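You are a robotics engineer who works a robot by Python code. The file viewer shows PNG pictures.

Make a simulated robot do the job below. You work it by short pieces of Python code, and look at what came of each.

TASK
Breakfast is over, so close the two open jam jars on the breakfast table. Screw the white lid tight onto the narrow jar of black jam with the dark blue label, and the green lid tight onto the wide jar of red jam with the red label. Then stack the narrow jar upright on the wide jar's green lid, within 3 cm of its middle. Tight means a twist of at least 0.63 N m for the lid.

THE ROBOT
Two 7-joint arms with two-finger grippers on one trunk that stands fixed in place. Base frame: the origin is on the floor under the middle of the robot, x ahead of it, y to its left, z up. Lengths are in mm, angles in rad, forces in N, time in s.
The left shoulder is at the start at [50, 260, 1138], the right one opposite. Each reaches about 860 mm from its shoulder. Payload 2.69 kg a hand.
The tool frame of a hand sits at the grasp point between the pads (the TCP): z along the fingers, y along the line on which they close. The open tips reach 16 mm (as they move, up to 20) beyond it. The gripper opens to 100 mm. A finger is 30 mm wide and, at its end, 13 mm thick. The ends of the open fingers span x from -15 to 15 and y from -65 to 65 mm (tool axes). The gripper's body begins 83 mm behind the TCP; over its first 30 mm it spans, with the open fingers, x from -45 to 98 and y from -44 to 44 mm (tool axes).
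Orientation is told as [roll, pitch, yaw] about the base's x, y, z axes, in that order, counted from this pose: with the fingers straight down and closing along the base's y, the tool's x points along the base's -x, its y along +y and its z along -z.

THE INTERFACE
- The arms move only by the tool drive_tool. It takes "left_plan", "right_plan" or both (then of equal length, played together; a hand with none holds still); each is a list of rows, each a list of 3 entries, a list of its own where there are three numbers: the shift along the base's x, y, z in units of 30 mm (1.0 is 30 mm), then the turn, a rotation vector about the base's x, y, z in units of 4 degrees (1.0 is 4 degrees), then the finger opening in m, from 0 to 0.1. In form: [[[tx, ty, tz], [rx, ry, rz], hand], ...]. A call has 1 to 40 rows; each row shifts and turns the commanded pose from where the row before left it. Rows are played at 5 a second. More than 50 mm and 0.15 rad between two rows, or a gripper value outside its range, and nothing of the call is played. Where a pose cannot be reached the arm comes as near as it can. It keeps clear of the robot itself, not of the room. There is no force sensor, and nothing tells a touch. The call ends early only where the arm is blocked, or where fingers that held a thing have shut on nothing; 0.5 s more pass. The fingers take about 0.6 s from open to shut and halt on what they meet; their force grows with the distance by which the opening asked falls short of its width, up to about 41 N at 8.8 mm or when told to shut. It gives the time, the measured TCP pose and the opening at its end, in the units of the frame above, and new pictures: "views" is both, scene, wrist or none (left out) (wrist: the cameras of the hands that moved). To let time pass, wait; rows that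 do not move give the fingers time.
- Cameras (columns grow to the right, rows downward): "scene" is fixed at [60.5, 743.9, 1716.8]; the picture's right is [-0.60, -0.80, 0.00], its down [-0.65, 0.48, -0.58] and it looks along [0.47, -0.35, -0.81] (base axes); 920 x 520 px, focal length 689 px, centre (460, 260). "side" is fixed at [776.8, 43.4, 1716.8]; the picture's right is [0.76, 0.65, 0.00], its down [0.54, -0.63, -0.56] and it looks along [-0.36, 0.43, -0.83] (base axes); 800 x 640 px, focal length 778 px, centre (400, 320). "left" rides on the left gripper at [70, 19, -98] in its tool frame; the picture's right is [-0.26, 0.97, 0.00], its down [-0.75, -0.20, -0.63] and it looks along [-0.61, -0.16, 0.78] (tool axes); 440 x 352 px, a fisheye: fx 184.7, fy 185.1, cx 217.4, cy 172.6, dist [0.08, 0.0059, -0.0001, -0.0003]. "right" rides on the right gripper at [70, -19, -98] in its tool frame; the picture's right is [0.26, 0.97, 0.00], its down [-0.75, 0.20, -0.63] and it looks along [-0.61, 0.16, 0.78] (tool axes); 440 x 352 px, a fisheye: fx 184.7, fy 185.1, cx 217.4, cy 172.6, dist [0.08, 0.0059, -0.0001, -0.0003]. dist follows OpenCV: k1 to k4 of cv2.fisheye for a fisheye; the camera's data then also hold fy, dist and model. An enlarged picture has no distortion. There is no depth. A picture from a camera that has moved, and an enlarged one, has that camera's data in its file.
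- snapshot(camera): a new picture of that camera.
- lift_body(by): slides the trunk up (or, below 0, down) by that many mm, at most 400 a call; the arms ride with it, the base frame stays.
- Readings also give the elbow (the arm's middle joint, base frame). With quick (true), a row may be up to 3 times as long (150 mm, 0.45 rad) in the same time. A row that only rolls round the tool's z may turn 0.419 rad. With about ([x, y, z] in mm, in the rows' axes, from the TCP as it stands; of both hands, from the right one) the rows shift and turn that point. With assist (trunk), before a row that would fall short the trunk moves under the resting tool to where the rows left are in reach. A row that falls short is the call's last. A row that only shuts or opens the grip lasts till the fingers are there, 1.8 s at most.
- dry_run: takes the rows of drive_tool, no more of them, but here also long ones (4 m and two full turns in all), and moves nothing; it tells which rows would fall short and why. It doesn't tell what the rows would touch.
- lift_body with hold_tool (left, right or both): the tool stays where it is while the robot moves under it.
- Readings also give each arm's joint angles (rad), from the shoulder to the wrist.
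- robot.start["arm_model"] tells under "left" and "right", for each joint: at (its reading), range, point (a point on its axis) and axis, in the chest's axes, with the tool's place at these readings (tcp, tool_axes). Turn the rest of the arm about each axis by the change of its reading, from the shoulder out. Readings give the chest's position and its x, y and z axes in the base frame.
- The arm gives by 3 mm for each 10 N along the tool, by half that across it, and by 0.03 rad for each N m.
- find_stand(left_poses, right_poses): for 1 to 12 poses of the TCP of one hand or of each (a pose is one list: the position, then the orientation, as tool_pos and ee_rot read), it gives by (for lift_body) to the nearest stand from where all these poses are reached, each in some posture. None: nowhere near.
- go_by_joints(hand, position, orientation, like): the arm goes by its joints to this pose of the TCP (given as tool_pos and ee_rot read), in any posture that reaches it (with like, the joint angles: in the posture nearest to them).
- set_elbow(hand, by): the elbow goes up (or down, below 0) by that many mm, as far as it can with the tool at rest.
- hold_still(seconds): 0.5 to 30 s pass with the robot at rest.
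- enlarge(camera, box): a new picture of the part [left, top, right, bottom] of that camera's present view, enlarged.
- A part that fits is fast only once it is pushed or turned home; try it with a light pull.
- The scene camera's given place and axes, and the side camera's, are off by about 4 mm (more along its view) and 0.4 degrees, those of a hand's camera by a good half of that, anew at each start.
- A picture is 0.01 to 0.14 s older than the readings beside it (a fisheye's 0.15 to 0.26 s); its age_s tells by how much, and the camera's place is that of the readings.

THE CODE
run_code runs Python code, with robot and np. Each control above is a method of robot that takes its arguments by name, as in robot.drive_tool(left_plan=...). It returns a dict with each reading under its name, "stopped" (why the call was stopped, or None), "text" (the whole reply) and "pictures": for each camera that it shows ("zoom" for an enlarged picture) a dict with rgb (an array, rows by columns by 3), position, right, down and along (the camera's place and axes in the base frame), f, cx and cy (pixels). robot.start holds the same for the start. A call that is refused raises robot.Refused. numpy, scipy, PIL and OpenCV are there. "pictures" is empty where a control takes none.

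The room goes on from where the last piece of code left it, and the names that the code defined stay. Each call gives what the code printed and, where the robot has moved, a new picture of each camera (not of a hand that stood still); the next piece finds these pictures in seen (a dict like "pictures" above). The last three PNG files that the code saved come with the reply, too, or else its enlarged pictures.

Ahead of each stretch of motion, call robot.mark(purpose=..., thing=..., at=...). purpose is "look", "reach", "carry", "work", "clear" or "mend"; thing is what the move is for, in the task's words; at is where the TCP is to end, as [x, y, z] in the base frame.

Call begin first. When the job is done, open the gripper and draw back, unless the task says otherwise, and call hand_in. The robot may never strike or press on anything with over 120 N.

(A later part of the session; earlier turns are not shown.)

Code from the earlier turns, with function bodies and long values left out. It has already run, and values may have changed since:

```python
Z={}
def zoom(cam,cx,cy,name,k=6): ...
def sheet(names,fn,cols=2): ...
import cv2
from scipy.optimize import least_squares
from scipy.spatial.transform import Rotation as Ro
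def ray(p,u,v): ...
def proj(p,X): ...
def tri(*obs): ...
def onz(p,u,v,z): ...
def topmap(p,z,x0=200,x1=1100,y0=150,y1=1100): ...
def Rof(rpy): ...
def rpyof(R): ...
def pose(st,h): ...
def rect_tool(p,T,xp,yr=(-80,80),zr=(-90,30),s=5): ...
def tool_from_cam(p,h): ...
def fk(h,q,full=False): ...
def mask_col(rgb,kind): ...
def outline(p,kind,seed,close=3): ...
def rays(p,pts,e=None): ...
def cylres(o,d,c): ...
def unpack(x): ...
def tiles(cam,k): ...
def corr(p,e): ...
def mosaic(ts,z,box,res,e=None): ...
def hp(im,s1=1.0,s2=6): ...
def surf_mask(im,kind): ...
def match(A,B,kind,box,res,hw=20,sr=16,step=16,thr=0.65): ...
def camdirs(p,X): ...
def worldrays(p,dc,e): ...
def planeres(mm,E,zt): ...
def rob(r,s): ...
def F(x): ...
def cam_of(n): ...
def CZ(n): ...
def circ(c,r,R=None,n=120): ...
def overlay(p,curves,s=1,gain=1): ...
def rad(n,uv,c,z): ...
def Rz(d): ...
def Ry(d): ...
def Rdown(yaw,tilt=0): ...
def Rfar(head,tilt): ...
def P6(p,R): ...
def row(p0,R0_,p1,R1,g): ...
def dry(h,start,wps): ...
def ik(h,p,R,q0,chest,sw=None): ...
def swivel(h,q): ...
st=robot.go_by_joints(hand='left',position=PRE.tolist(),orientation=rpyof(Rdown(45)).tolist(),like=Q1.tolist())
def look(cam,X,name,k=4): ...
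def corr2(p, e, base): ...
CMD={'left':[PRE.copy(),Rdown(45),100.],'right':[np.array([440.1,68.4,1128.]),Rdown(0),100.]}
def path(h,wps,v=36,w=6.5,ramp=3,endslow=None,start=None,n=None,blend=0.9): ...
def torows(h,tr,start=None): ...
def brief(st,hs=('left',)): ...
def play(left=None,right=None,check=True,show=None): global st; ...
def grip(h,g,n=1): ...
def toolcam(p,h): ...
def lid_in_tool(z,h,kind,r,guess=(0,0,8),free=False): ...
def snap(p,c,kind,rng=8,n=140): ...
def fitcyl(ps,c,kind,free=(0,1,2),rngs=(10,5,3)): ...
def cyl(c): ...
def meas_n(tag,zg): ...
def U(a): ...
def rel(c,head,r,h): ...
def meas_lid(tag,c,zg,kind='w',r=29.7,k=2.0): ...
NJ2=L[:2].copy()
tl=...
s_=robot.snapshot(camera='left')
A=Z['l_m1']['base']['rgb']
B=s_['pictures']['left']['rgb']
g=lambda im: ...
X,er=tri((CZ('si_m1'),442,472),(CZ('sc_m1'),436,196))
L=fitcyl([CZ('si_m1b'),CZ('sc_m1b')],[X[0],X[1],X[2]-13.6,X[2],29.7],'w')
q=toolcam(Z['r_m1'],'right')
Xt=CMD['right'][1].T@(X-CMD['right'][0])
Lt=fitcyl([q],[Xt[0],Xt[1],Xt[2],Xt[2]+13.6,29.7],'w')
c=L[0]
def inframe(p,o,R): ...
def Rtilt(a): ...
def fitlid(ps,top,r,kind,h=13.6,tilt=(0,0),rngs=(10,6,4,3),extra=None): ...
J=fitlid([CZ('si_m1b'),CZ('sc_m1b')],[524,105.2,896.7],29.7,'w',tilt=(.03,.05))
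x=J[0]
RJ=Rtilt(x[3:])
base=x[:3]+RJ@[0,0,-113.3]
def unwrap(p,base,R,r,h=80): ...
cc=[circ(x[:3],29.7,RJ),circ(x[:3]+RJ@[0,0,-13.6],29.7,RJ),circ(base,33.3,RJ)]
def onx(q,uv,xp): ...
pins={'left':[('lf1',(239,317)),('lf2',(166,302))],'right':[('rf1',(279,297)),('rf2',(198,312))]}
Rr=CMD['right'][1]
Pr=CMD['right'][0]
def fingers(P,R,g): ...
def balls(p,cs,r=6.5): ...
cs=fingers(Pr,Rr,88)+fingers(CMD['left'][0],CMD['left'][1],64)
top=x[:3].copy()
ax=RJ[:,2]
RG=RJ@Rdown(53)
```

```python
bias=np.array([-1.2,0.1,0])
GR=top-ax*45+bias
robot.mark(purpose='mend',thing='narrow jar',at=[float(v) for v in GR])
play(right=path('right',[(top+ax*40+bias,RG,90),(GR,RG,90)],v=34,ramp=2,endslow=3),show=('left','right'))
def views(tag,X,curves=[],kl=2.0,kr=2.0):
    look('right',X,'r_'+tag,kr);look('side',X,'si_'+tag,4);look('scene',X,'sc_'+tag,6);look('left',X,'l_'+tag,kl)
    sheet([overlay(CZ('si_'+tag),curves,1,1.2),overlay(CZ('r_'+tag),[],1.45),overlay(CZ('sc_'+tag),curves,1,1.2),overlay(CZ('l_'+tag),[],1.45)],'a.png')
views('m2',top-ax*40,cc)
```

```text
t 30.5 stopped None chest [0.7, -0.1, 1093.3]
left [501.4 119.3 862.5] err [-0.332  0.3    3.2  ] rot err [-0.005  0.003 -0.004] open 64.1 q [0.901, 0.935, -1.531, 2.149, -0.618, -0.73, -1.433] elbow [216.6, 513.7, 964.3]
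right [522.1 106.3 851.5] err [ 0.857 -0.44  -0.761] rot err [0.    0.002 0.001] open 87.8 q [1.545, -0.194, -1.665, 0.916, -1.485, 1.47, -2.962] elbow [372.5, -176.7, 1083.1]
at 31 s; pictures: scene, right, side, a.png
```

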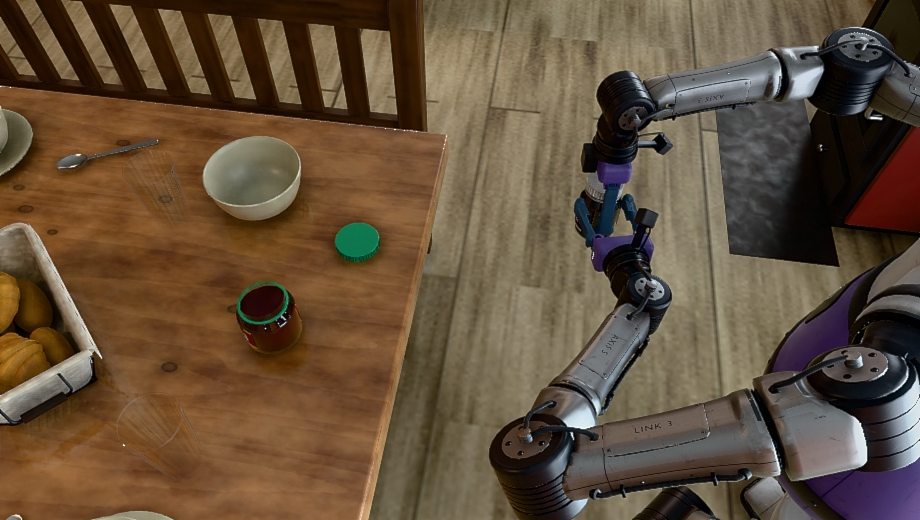

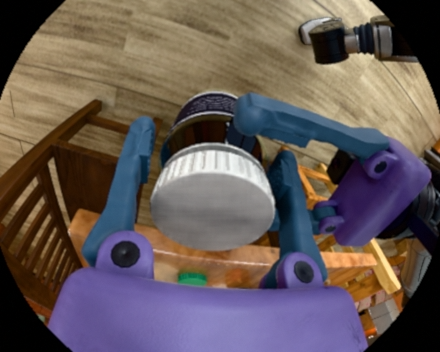

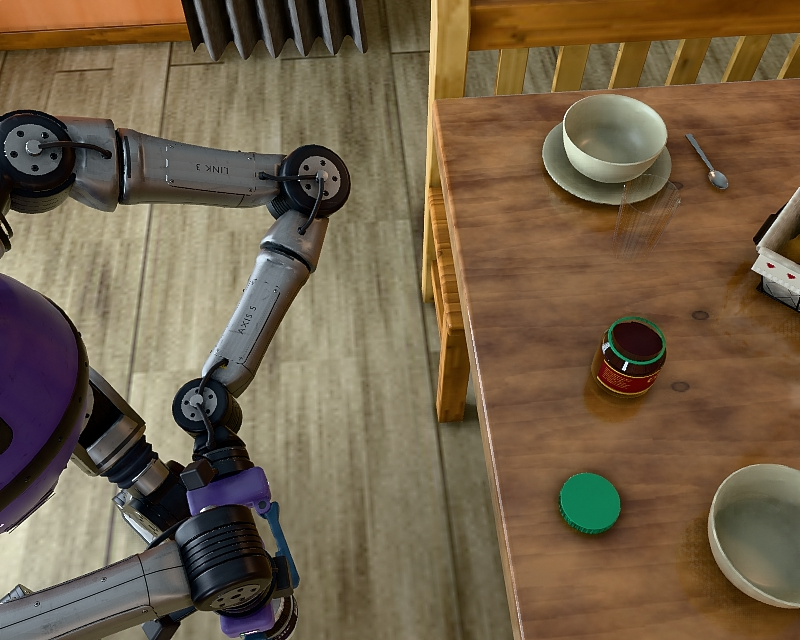

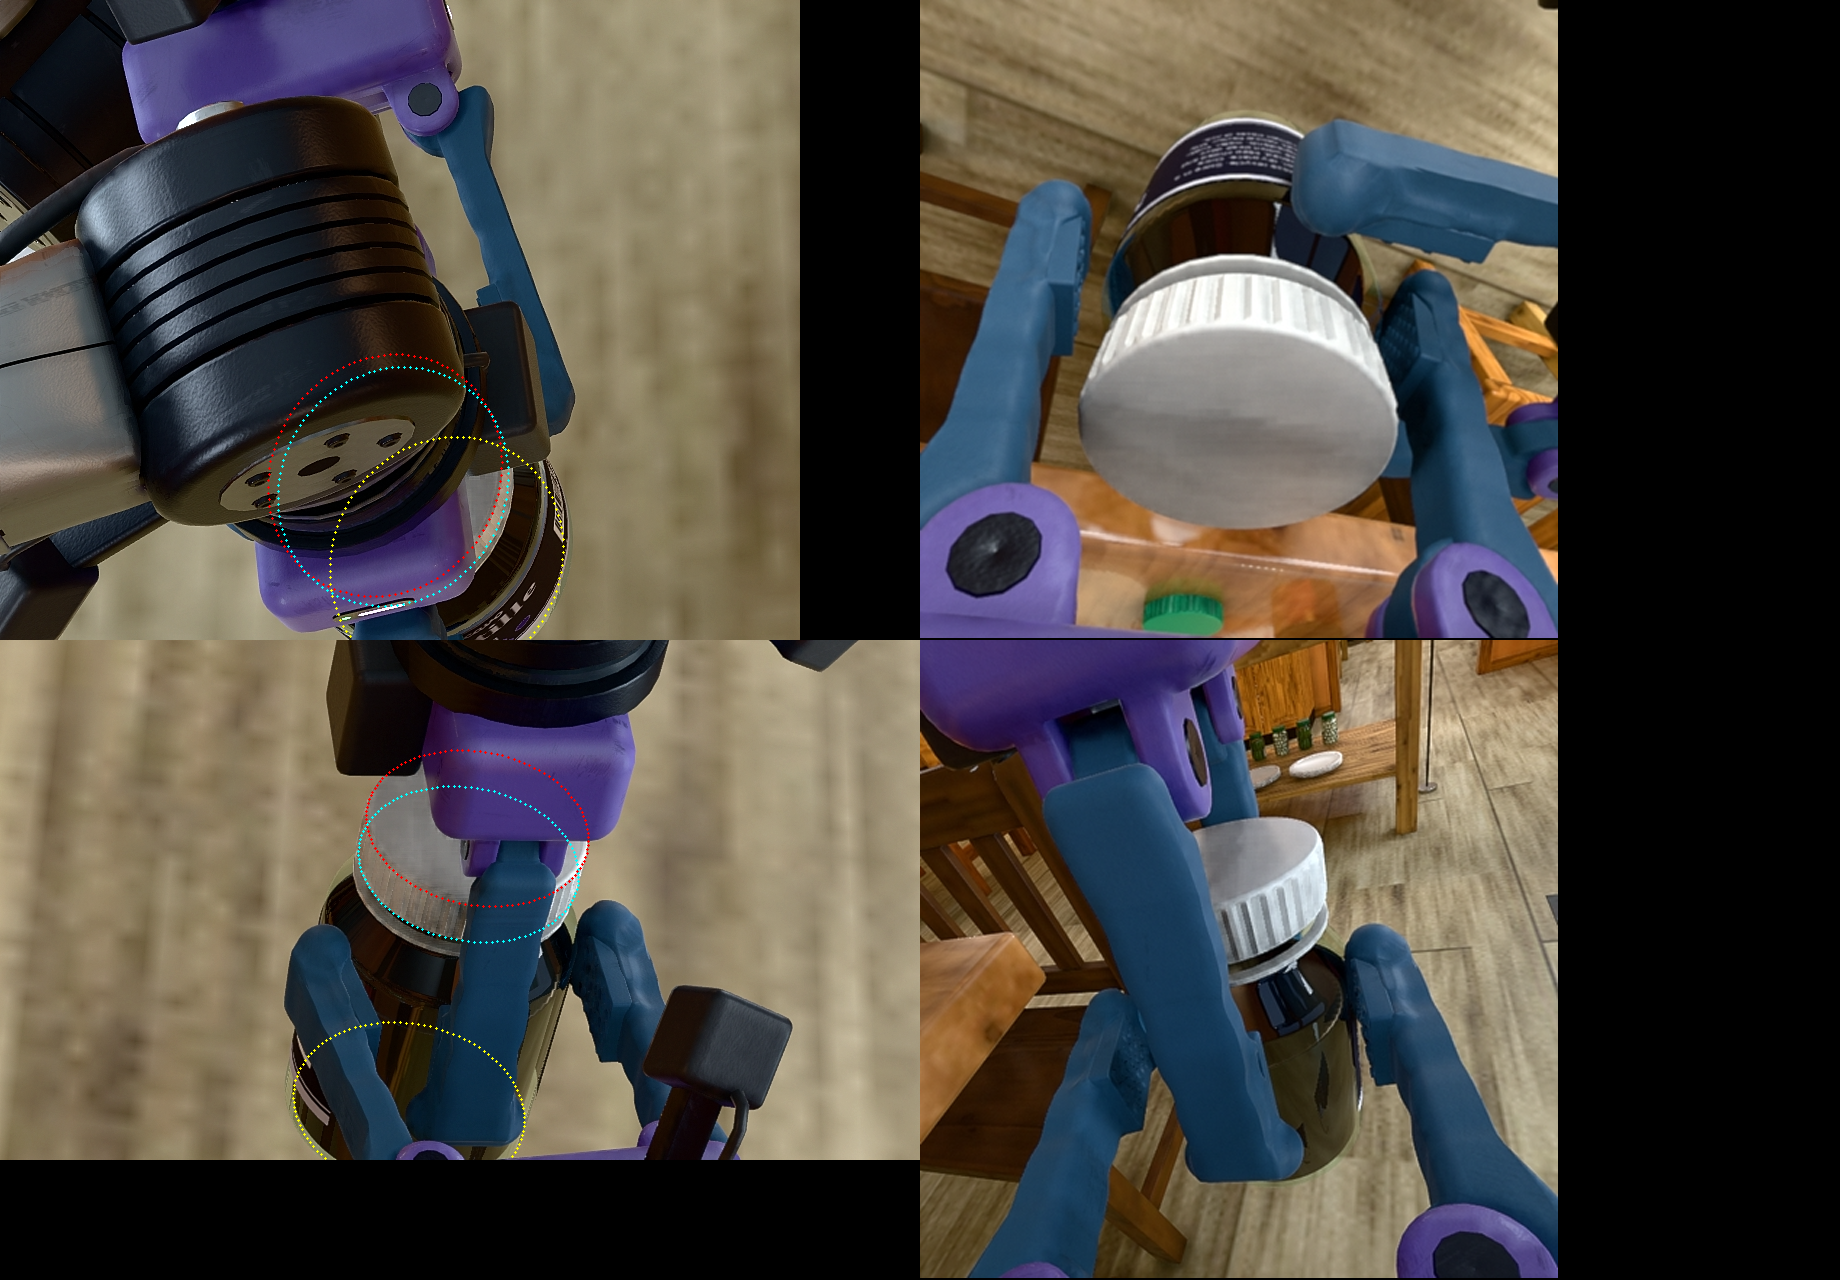

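```python
play(right=grip('right',0,3),show=('left','right'))
views('m3',top-ax*40,cc)
```

```text
t 31.7 stopped None chest [0.7, -0.1, 1093.3]
left [500.9 119.8 862.3] err [-0.832  0.8    3.   ] rot err [-0.004  0.005 -0.002] open 64.1 q [0.899, 0.937, -1.531, 2.15, -0.618, -0.73, -1.433] elbow [216.6, 513.7, 964.3]
right [521.6 106.3 851.6] err [ 0.357 -0.44  -0.661] rot err [-0.001  0.002  0.   ] open 71.1 q [1.545, -0.195, -1.665, 0.913, -1.485, 1.471, -2.964] elbow [368.0, -176.1, 1082.3]
at 32 s; pictures: scene, right, side, a.png
```

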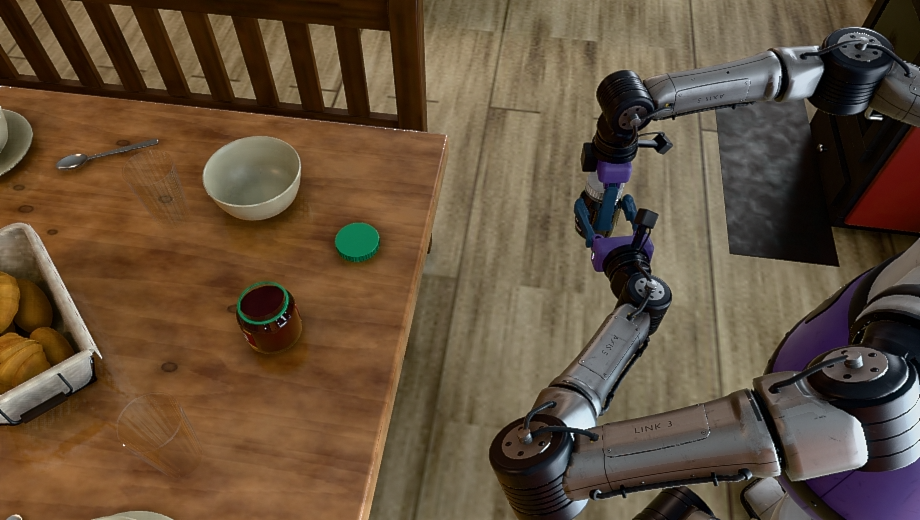

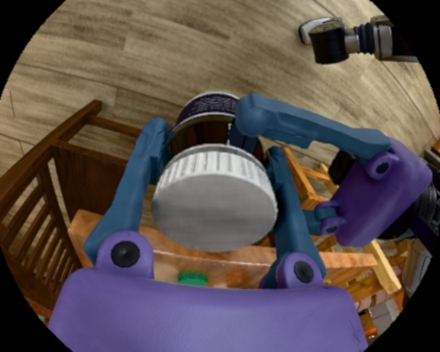

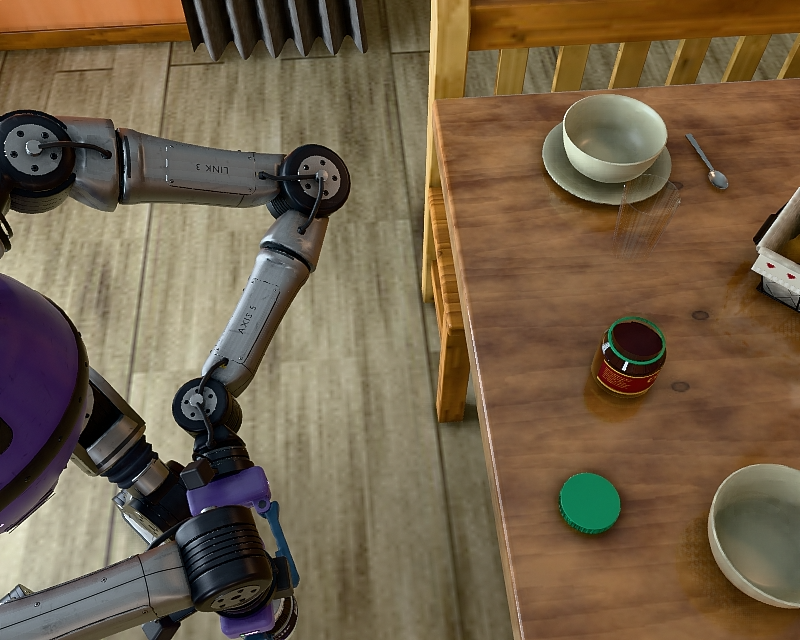

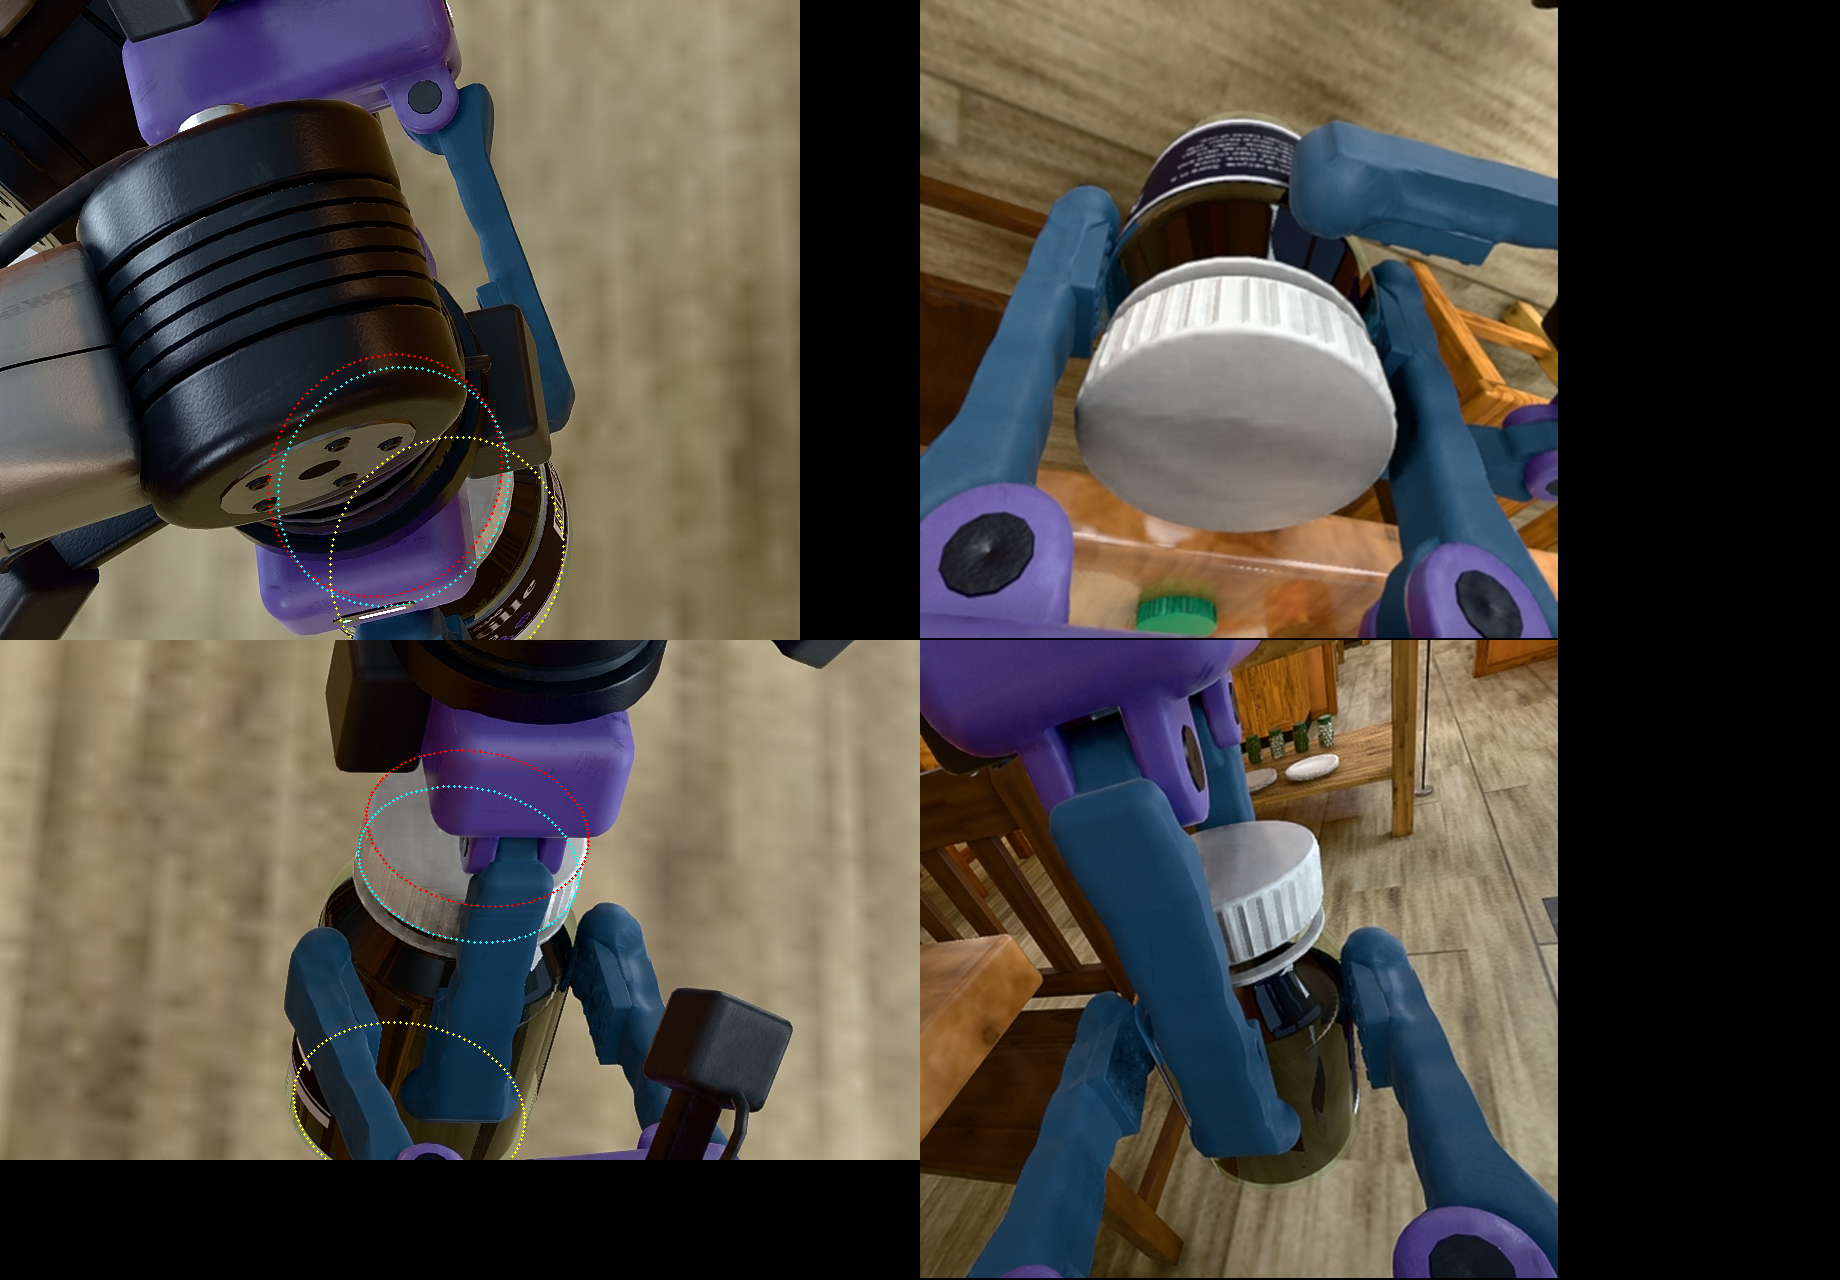

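```python
def fixedzoom(cam,box): return robot.enlarge(camera=cam,box=box)['pictures']['zoom']
a0=fixedzoom('right',[130,110,300,270])
play(right=[(GR+ax*1.8,RG,0),(GR+ax*3.5,RG,0),(GR+ax*3.5,RG,0)],show=('left','right'))
a1=fixedzoom('right',[130,110,300,270])
gg=lambda p:p['rgb'][90:200,130:310].mean(2).astype(np.float32)
print(cv2.phaseCorrelate(gg(a0),gg(a1),cv2.createHanningWindow((180,110),cv2.CV_32F)),a0['f'])
sheet([a0['rgb'],a1['rgb'],np.clip(128+2*(a1['rgb'].astype(int)-a0['rgb']),0,255).astype(np.uint8)],'a.png',3)
```

```text
t 32.4 stopped None chest [0.7, -0.1, 1093.3]
left [500.2 119.4 862.4] err [-1.532  0.4    3.1  ] rot err [-0.007  0.001 -0.005] open 64.1 q [0.901, 0.937, -1.529, 2.154, -0.618, -0.731, -1.433] elbow [216.6, 513.7, 964.3]
right [521.7 106.  854.2] err [ 0.321 -0.616 -1.556] rot err [-0.002 -0.001 -0.003] open 71.1 q [1.548, -0.192, -1.665, 0.92, -1.485, 1.475, -2.958] elbow [372.4, -175.4, 1080.9]
((-0.011775613017647402, 0.007753943391016094), 0.9570370518719709) 418.3
at 32 s; pictures: scene, side, a.png
```

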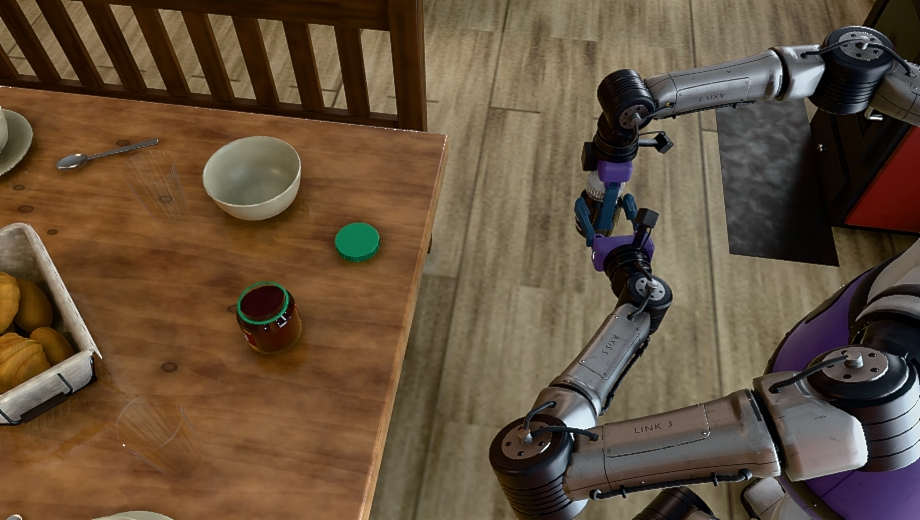

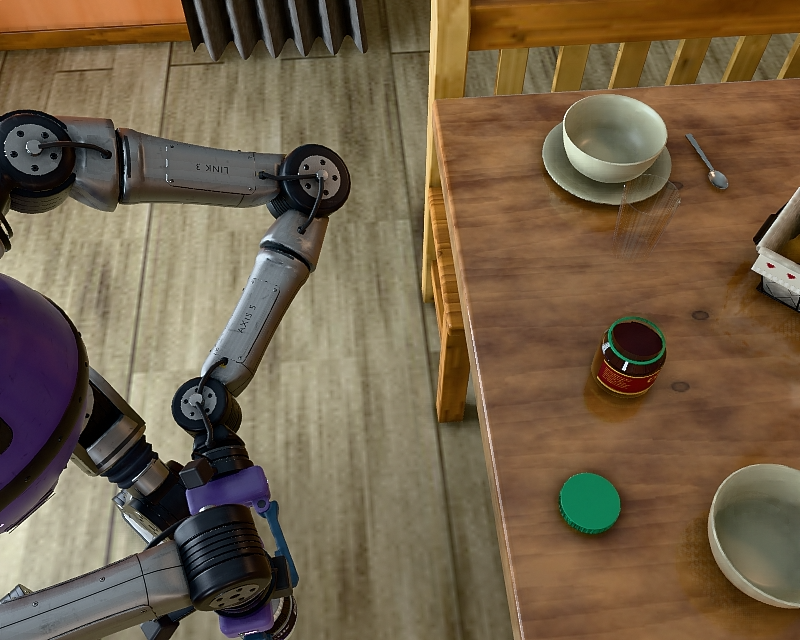

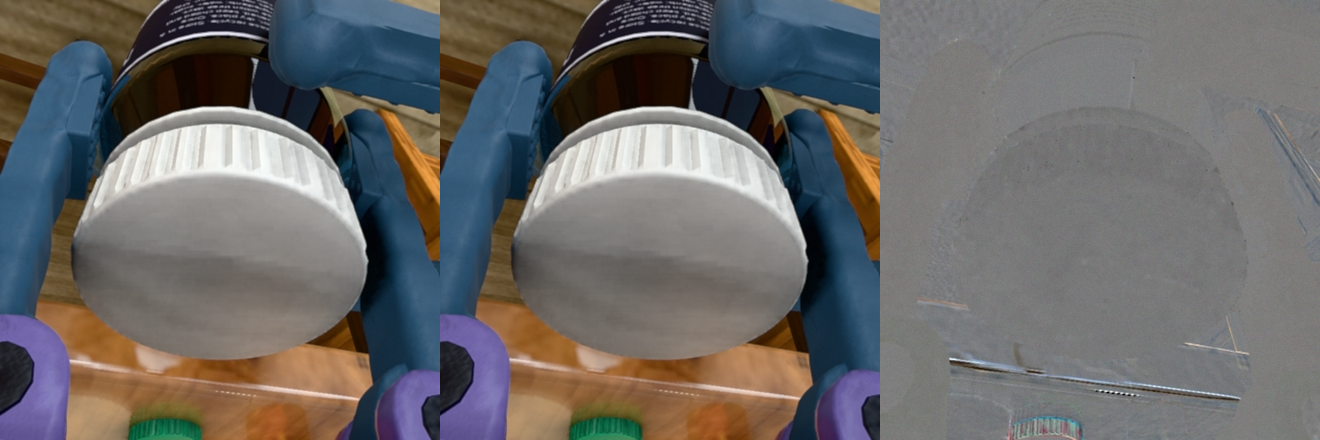

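```python
GR2=np.array([499.3,120.0,888.])
robot.mark(purpose='mend',thing='narrow jar',at=[float(v) for v in GR2])
trr=path('right',[(GR2,Rdown(52),0)],v=12,ramp=2)
print(robot.dry_run(right_plan=torows('right',trr),left_plan=torows('left',grip('left',86,len(trr))))['text'])
play(left=grip('left',86))
play(right=trr)
play(left=grip('left',0,2),show=('left','right'))
views('m4',GR2)
```

```text
every row is in reach
t 33.8 stopped None chest [0.7, -0.1, 1093.3]
left [500.8 119.7 861. ] err [-0.932  0.7    1.7  ] rot err [ 0.001 -0.004 -0.004] open 86.1 q [0.897, 0.935, -1.531, 2.147, -0.628, -0.731, -1.435] elbow [214.8, 512.6, 964.0]
t 35.3 stopped None chest [0.7, -0.1, 1093.3]
right [500.9 120.2 888.5] err [1.6 0.2 0.5] rot err [ 0.005  0.005 -0.001] open 71.1 q [1.618, -0.206, -1.648, 1.009, -1.48, 1.518, -2.838] elbow [369.1, -170.8, 1109.0]
t 36.3 stopped None chest [0.7, -0.1, 1093.3]
left [501.  120.1 861.3] err [-0.732  1.1    2.   ] rot err [-0.    -0.002 -0.002] open 70.7 q [0.897, 0.935, -1.531, 2.147, -0.625, -0.731, -1.435] elbow [214.8, 512.6, 964.0]
right [498.9 119.2 888.2] err [-0.4 -0.8  0.2] rot err [-0.001 -0.    -0.002] open 71.1 q [1.62, -0.206, -1.653, 1.014, -1.484, 1.518, -2.831] elbow [369.0, -170.8, 1108.6]
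at 36 s; pictures: scene, right, left, side, a.png
```

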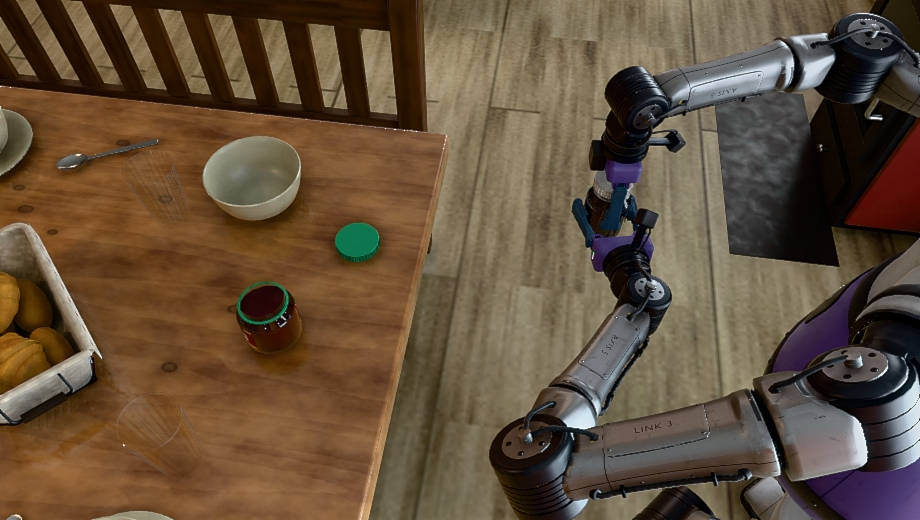

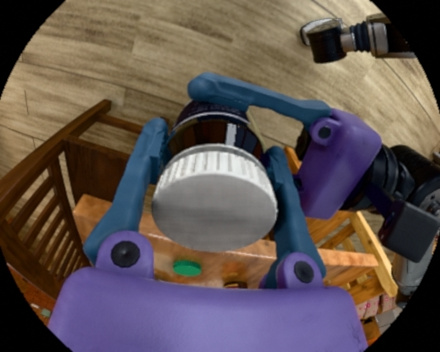

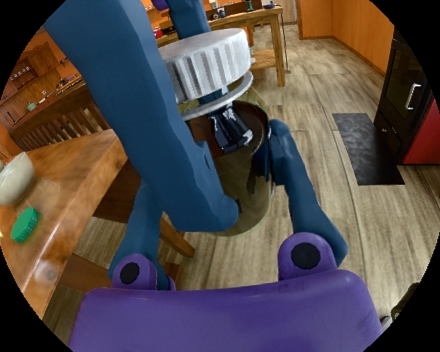

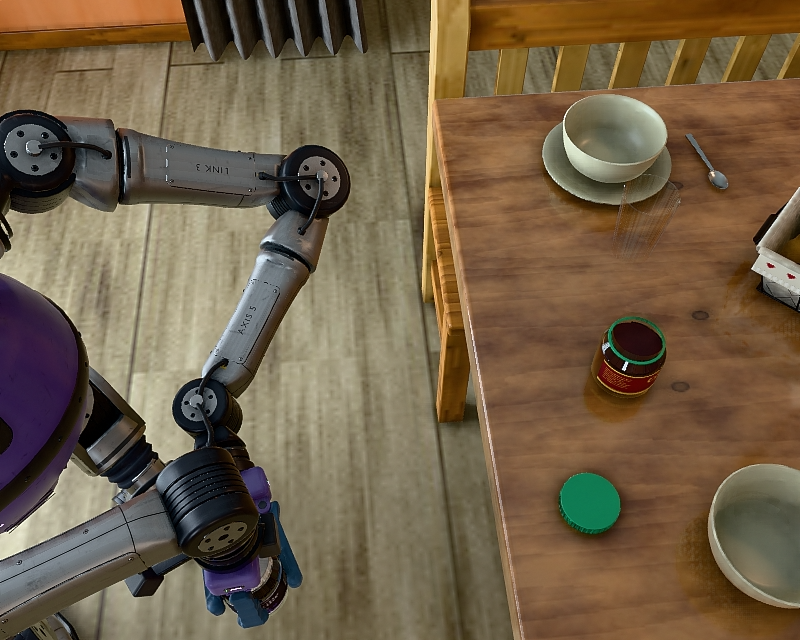

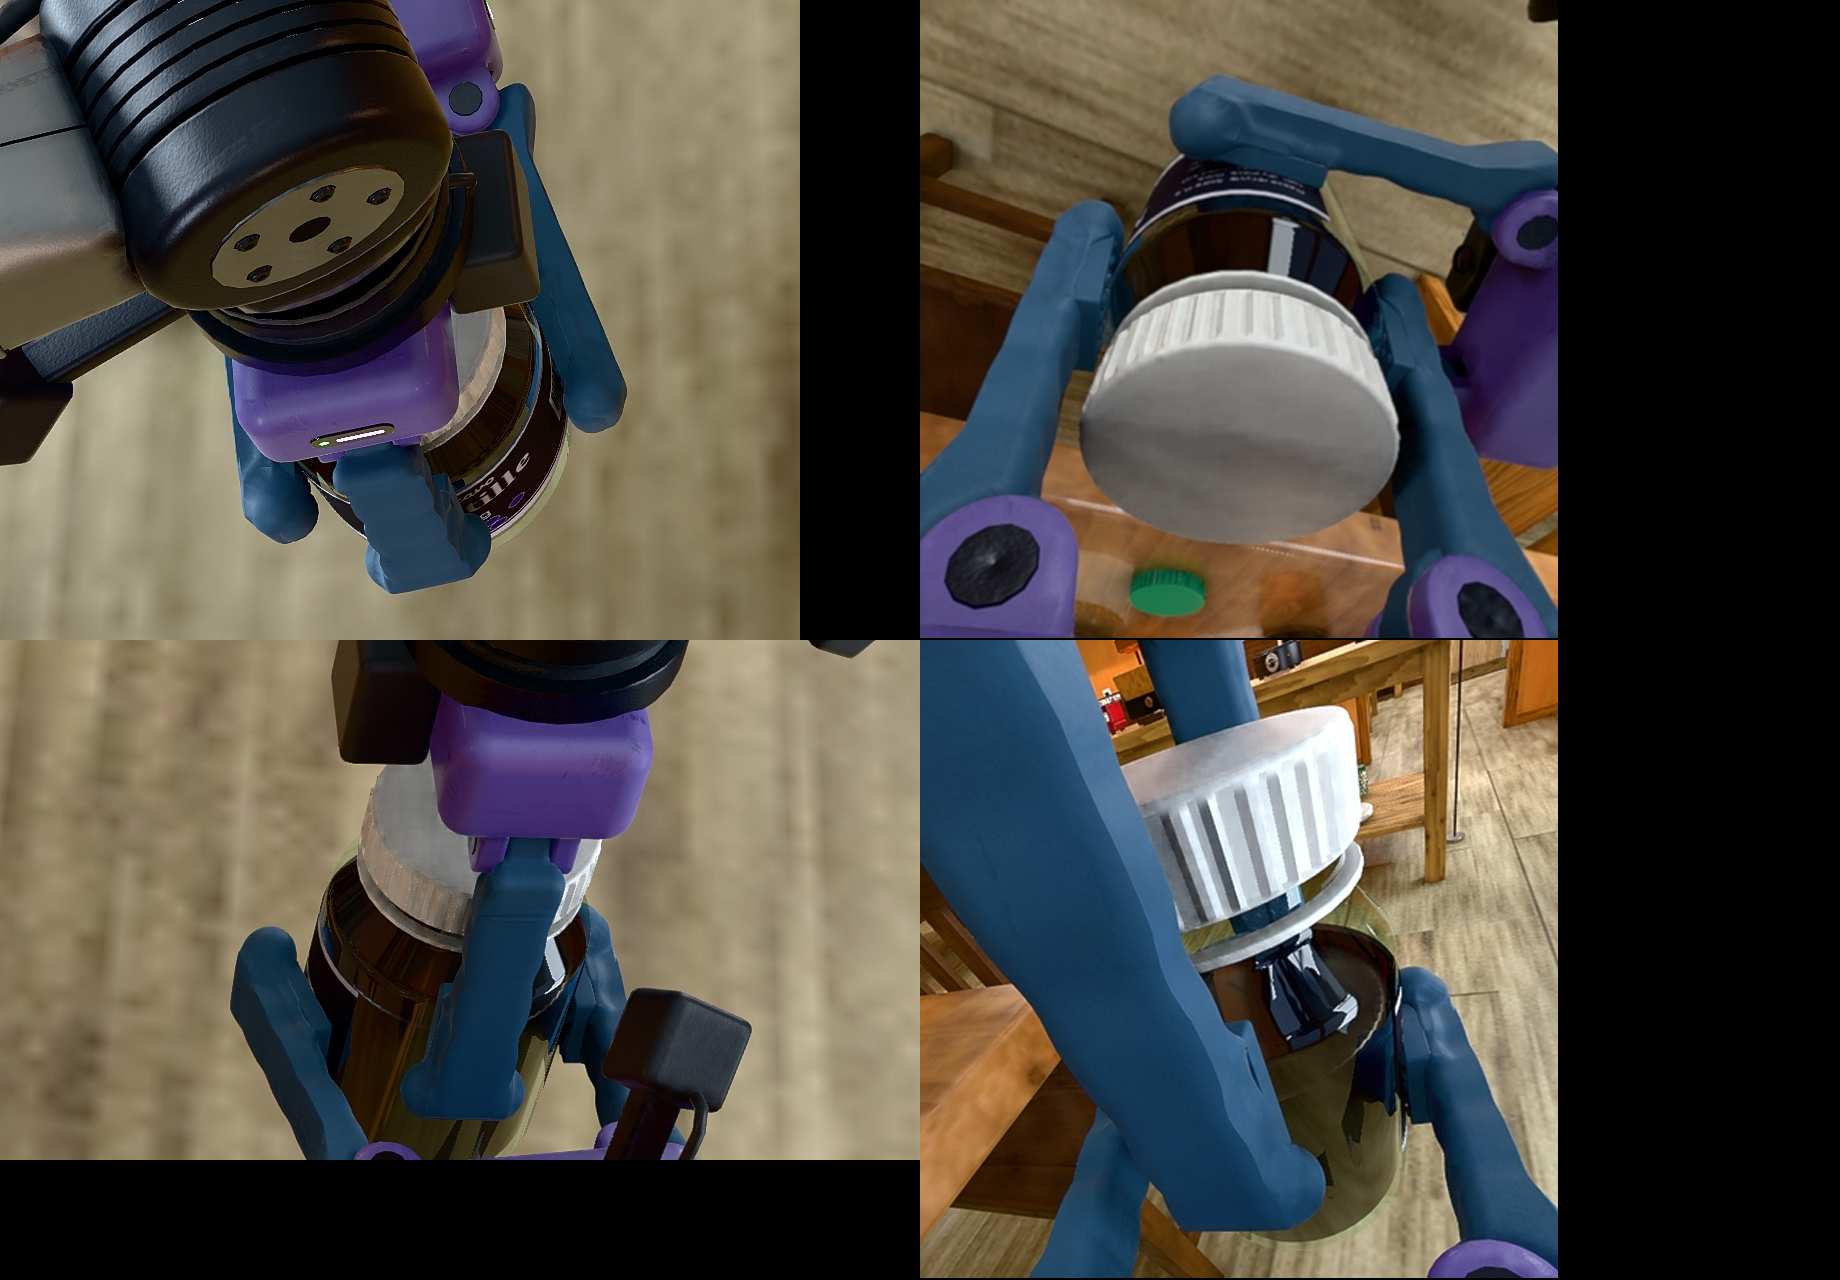

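```python
a0=fixedzoom('left',[120,10,300,170])
play(right=[(GR2-[0,0,1.8],Rdown(52),0),(GR2-[0,0,3.5],Rdown(52),0),(GR2-[0,0,3.5],Rdown(52),0)],show=('left','right'))
a1=fixedzoom('left',[120,10,300,170])
gg=lambda p:p['rgb'][80:280,100:320].mean(2).astype(np.float32)
sh=cv2.phaseCorrelate(gg(a0),gg(a1),cv2.createHanningWindow((220,200),cv2.CV_32F));print(sh)
sheet([a0['rgb'],a1['rgb'],np.clip(128+2*(a1['rgb'].astype(int)-a0['rgb']),0,255).astype(np.uint8)],'b.png',3)
assert np.hypot(*sh[0])<1.0 and sh[1]>.6
GL1=np.array([499.3,120,940.])
robot.mark(purpose='reach',thing='white lid',at=GL1.tolist())
o_=grip('right',80)
play(right=o_+path('right',[(GL1,Rdown(52),80)],v=20,ramp=2,start=o_[0]),show=('left','right'))
views('m5',np.array([499.3,120,915]))
J=fitlid([CZ('si_m5'),CZ('sc_m5')],[499.5,120,932.5],29.7,'w');print(J)
print(fitcyl([toolcam(Z['r_m5'],'right')],[1,1.5,7,20.6,29.7],'w'))
```

```text
t 37.3 stopped None chest [0.7, -0.1, 1093.3]
left [500.3 119.3 859.2] err [-1.432  0.3   -0.1  ] rot err [ 0.001  0.001 -0.002] open 70.7 q [0.895, 0.934, -1.531, 2.145, -0.627, -0.731, -1.433] elbow [216.5, 513.2, 960.2]
right [498.1 119.9 885.2] err [-1.2 -0.1  0.7] rot err [-0.001  0.002 -0.002] open 71.1 q [1.616, -0.204, -1.653, 1.016, -1.484, 1.517, -2.831] elbow [369.8, -173.2, 1106.0]
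((0.5181256046395788, -0.24584873314087474), 1.0154700340270997)
t 39.3 stopped None chest [0.7, -0.2, 1093.3]
left [501.6 120.  859. ] err [-0.132  1.    -0.3  ] rot err [-0.    -0.003 -0.002] open 70.7 q [0.895, 0.934, -1.531, 2.145, -0.628, -0.731, -1.433] elbow [216.5, 513.2, 960.2]
right [498.5 120.7 941.6] err [-0.8  0.7  1.6] rot err [-0.     0.001 -0.002] open 80.5 q [1.702, -0.213, -1.593, 0.991, -1.436, 1.599, -2.843] elbow [365.8, -173.2, 1134.3]
(array([499.853, 118.994, 932.491,  -0.016,  -0.057]), [47, 43], 0.13)
(array([ 2.458,  0.887,  5.284, 18.884, 29.7  ]), [116], 0.23)
at 39 s; pictures: scene, right, side, b.png, a.png
```

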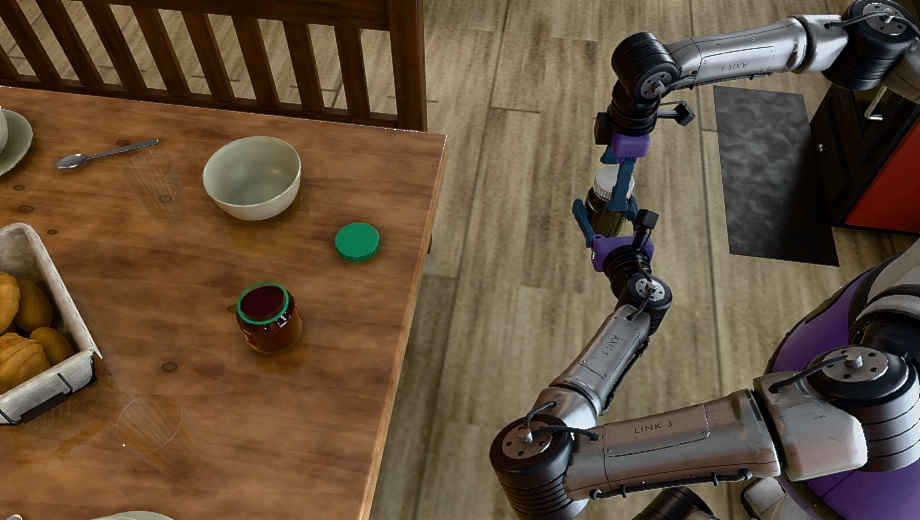

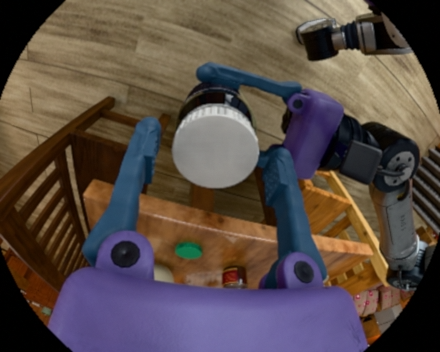

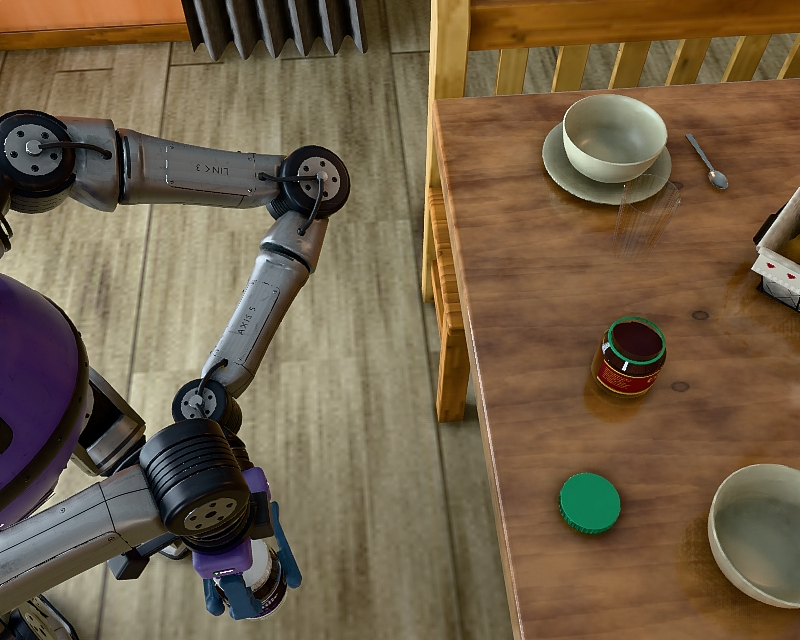

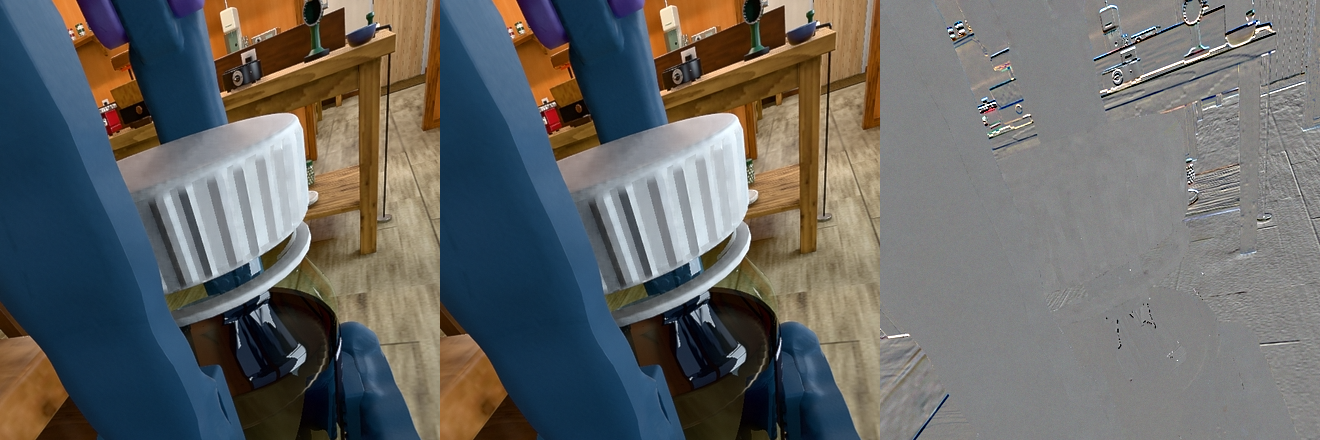

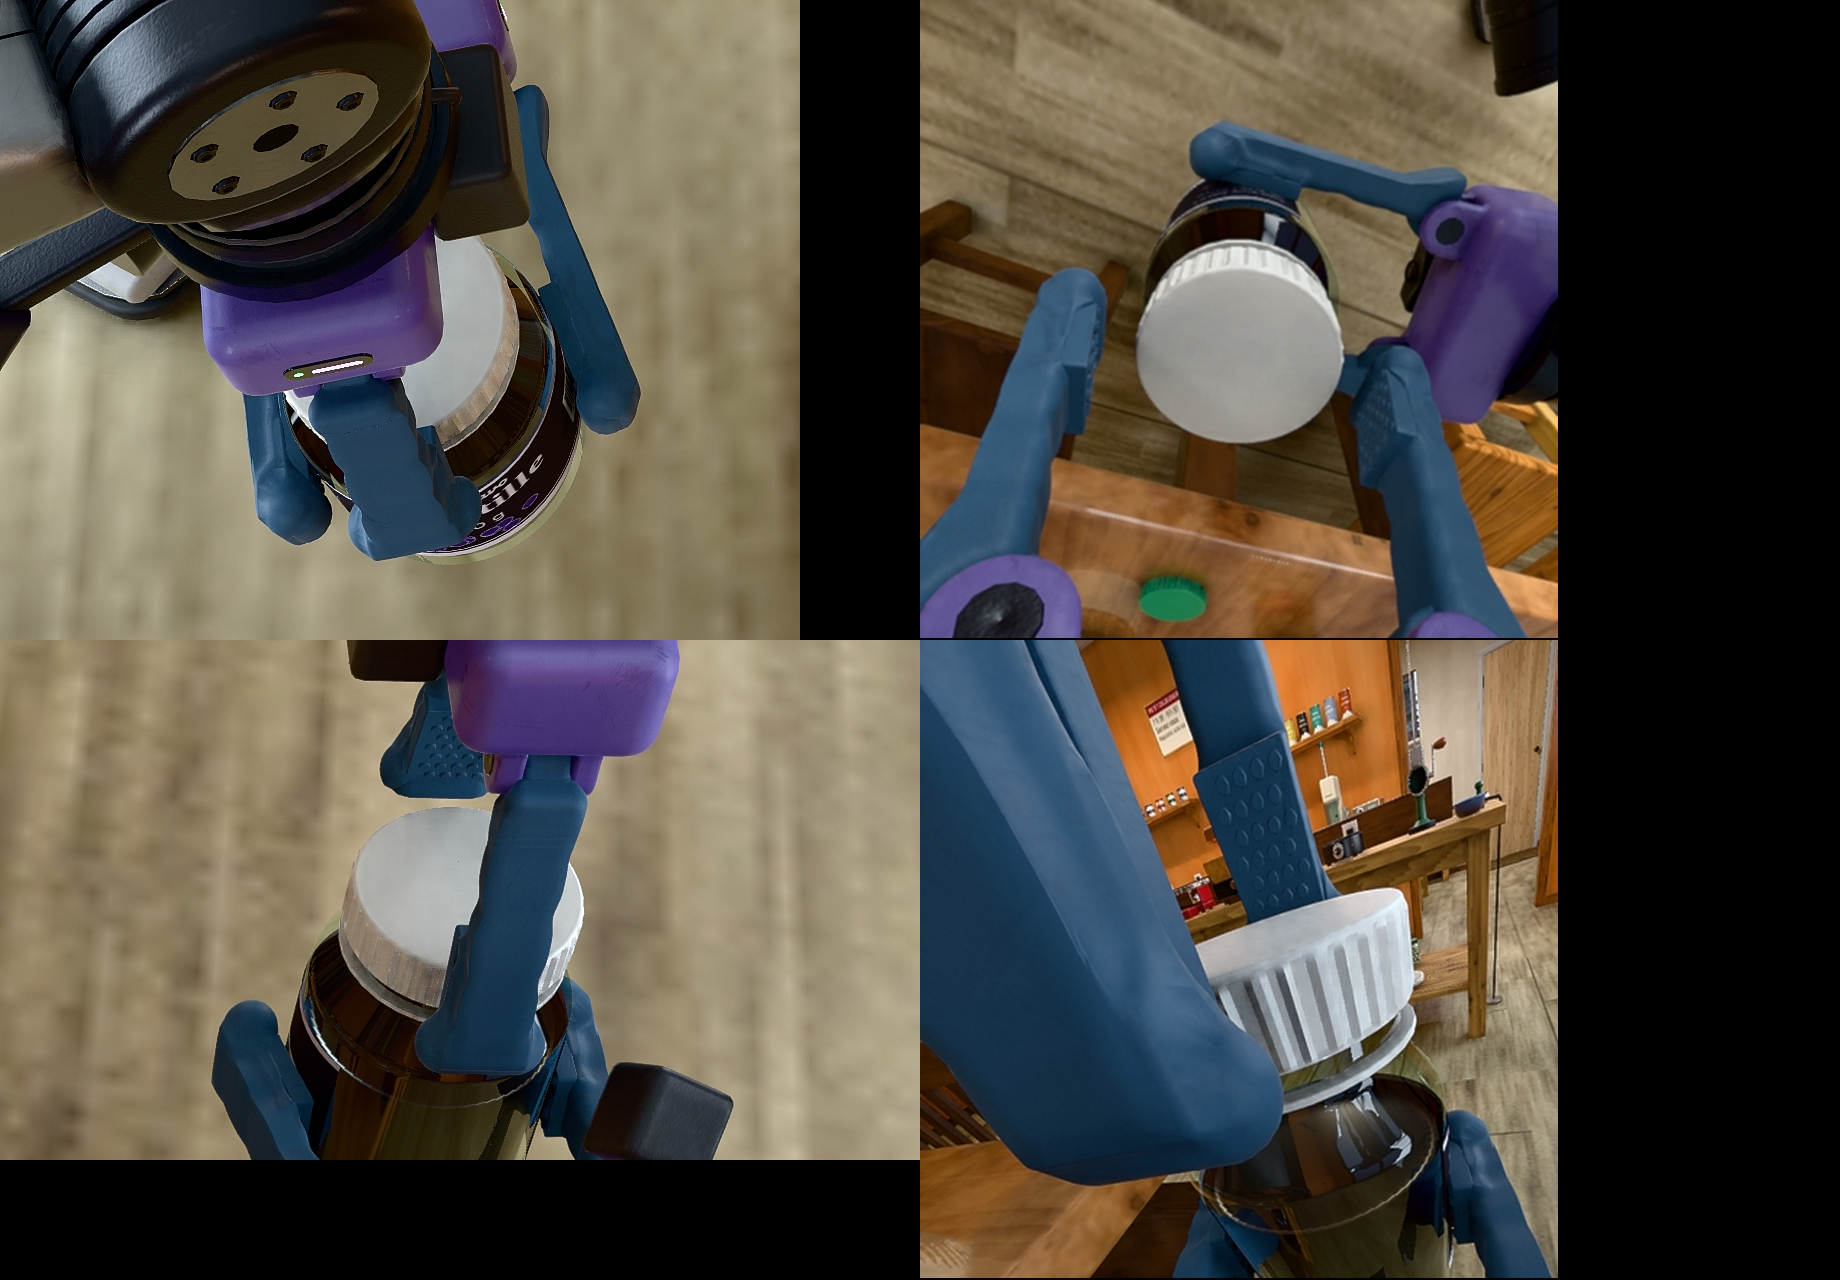

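```python
PS=np.array([499.6,119.5,938.5])
robot.mark(purpose='work',thing='white lid',at=PS.tolist())
play(right=[(PS,Rdown(52),74),(PS,Rdown(52),0)],show=('left','right'))
YAW=52;pitch=3.4
def yawerr(h): return Ro.from_matrix(pose(st,h)[1]@CMD[h][1].T).as_rotvec()[2]
def turn(d,w=8.2,ramp=1.5,dz=None):
    global YAW
    n=int(np.ceil(abs(d)/80));p=CMD['right'][0];dz=-pitch*d/360 if dz is None else dz
    tr=path('right',[(p+[0,0,dz*(i+1)/n],Rdown(YAW-d*(i+1)/n),CMD['right'][2]) for i in range(n)],w=w,ramp=ramp)
    play(right=tr,show=('left','right'));YAW-=d
    print('YAW',YAW,'twist R %.2f L %.2f'%(yawerr('right')/.03,-yawerr('left')/.03))
    return yawerr('right')/.03
g0=fixedzoom('left',[110,20,300,240])
turn(120)
g1=fixedzoom('left',[110,20,300,240])
sheet([overlay(g0,[],2),overlay(g1,[],2)],'a.png')
```

```text
t 40.4 stopped None chest [0.7, -0.1, 1093.3]
left [501.9 120.1 858.8] err [ 0.168  1.1   -0.5  ] rot err [-0.    -0.001 -0.001] open 70.7 q [0.897, 0.934, -1.531, 2.145, -0.625, -0.731, -1.435] elbow [217.8, 513.8, 959.3]
right [498.5 119.4 939.5] err [-1.1 -0.1  1. ] rot err [-0.002  0.003 -0.002] open 58.4 q [1.698, -0.211, -1.595, 0.991, -1.438, 1.597, -2.845] elbow [366.1, -170.3, 1132.6]
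t 44.2 stopped None chest [0.7, -0.1, 1092.8]
left [501.8 120.1 859. ] err [ 0.068  1.1   -0.3  ] rot err [-0.006 -0.008 -0.023] open 70.7 q [0.894, 0.942, -1.525, 2.14, -0.648, -0.698, -1.415] elbow [214.6, 514.6, 965.3]
right [498.6 119.1 937.8] err [-1.    -0.4    0.433] rot err [-0.002  0.003  0.017] open 58.4 q [1.749, -0.211, -1.682, 0.998, -1.34, 1.543, -0.775] elbow [363.2, -170.3, 1148.4]
YAW -68 twist R 0.56 L 0.76
at 44 s; pictures: scene, right, side, a.png
```

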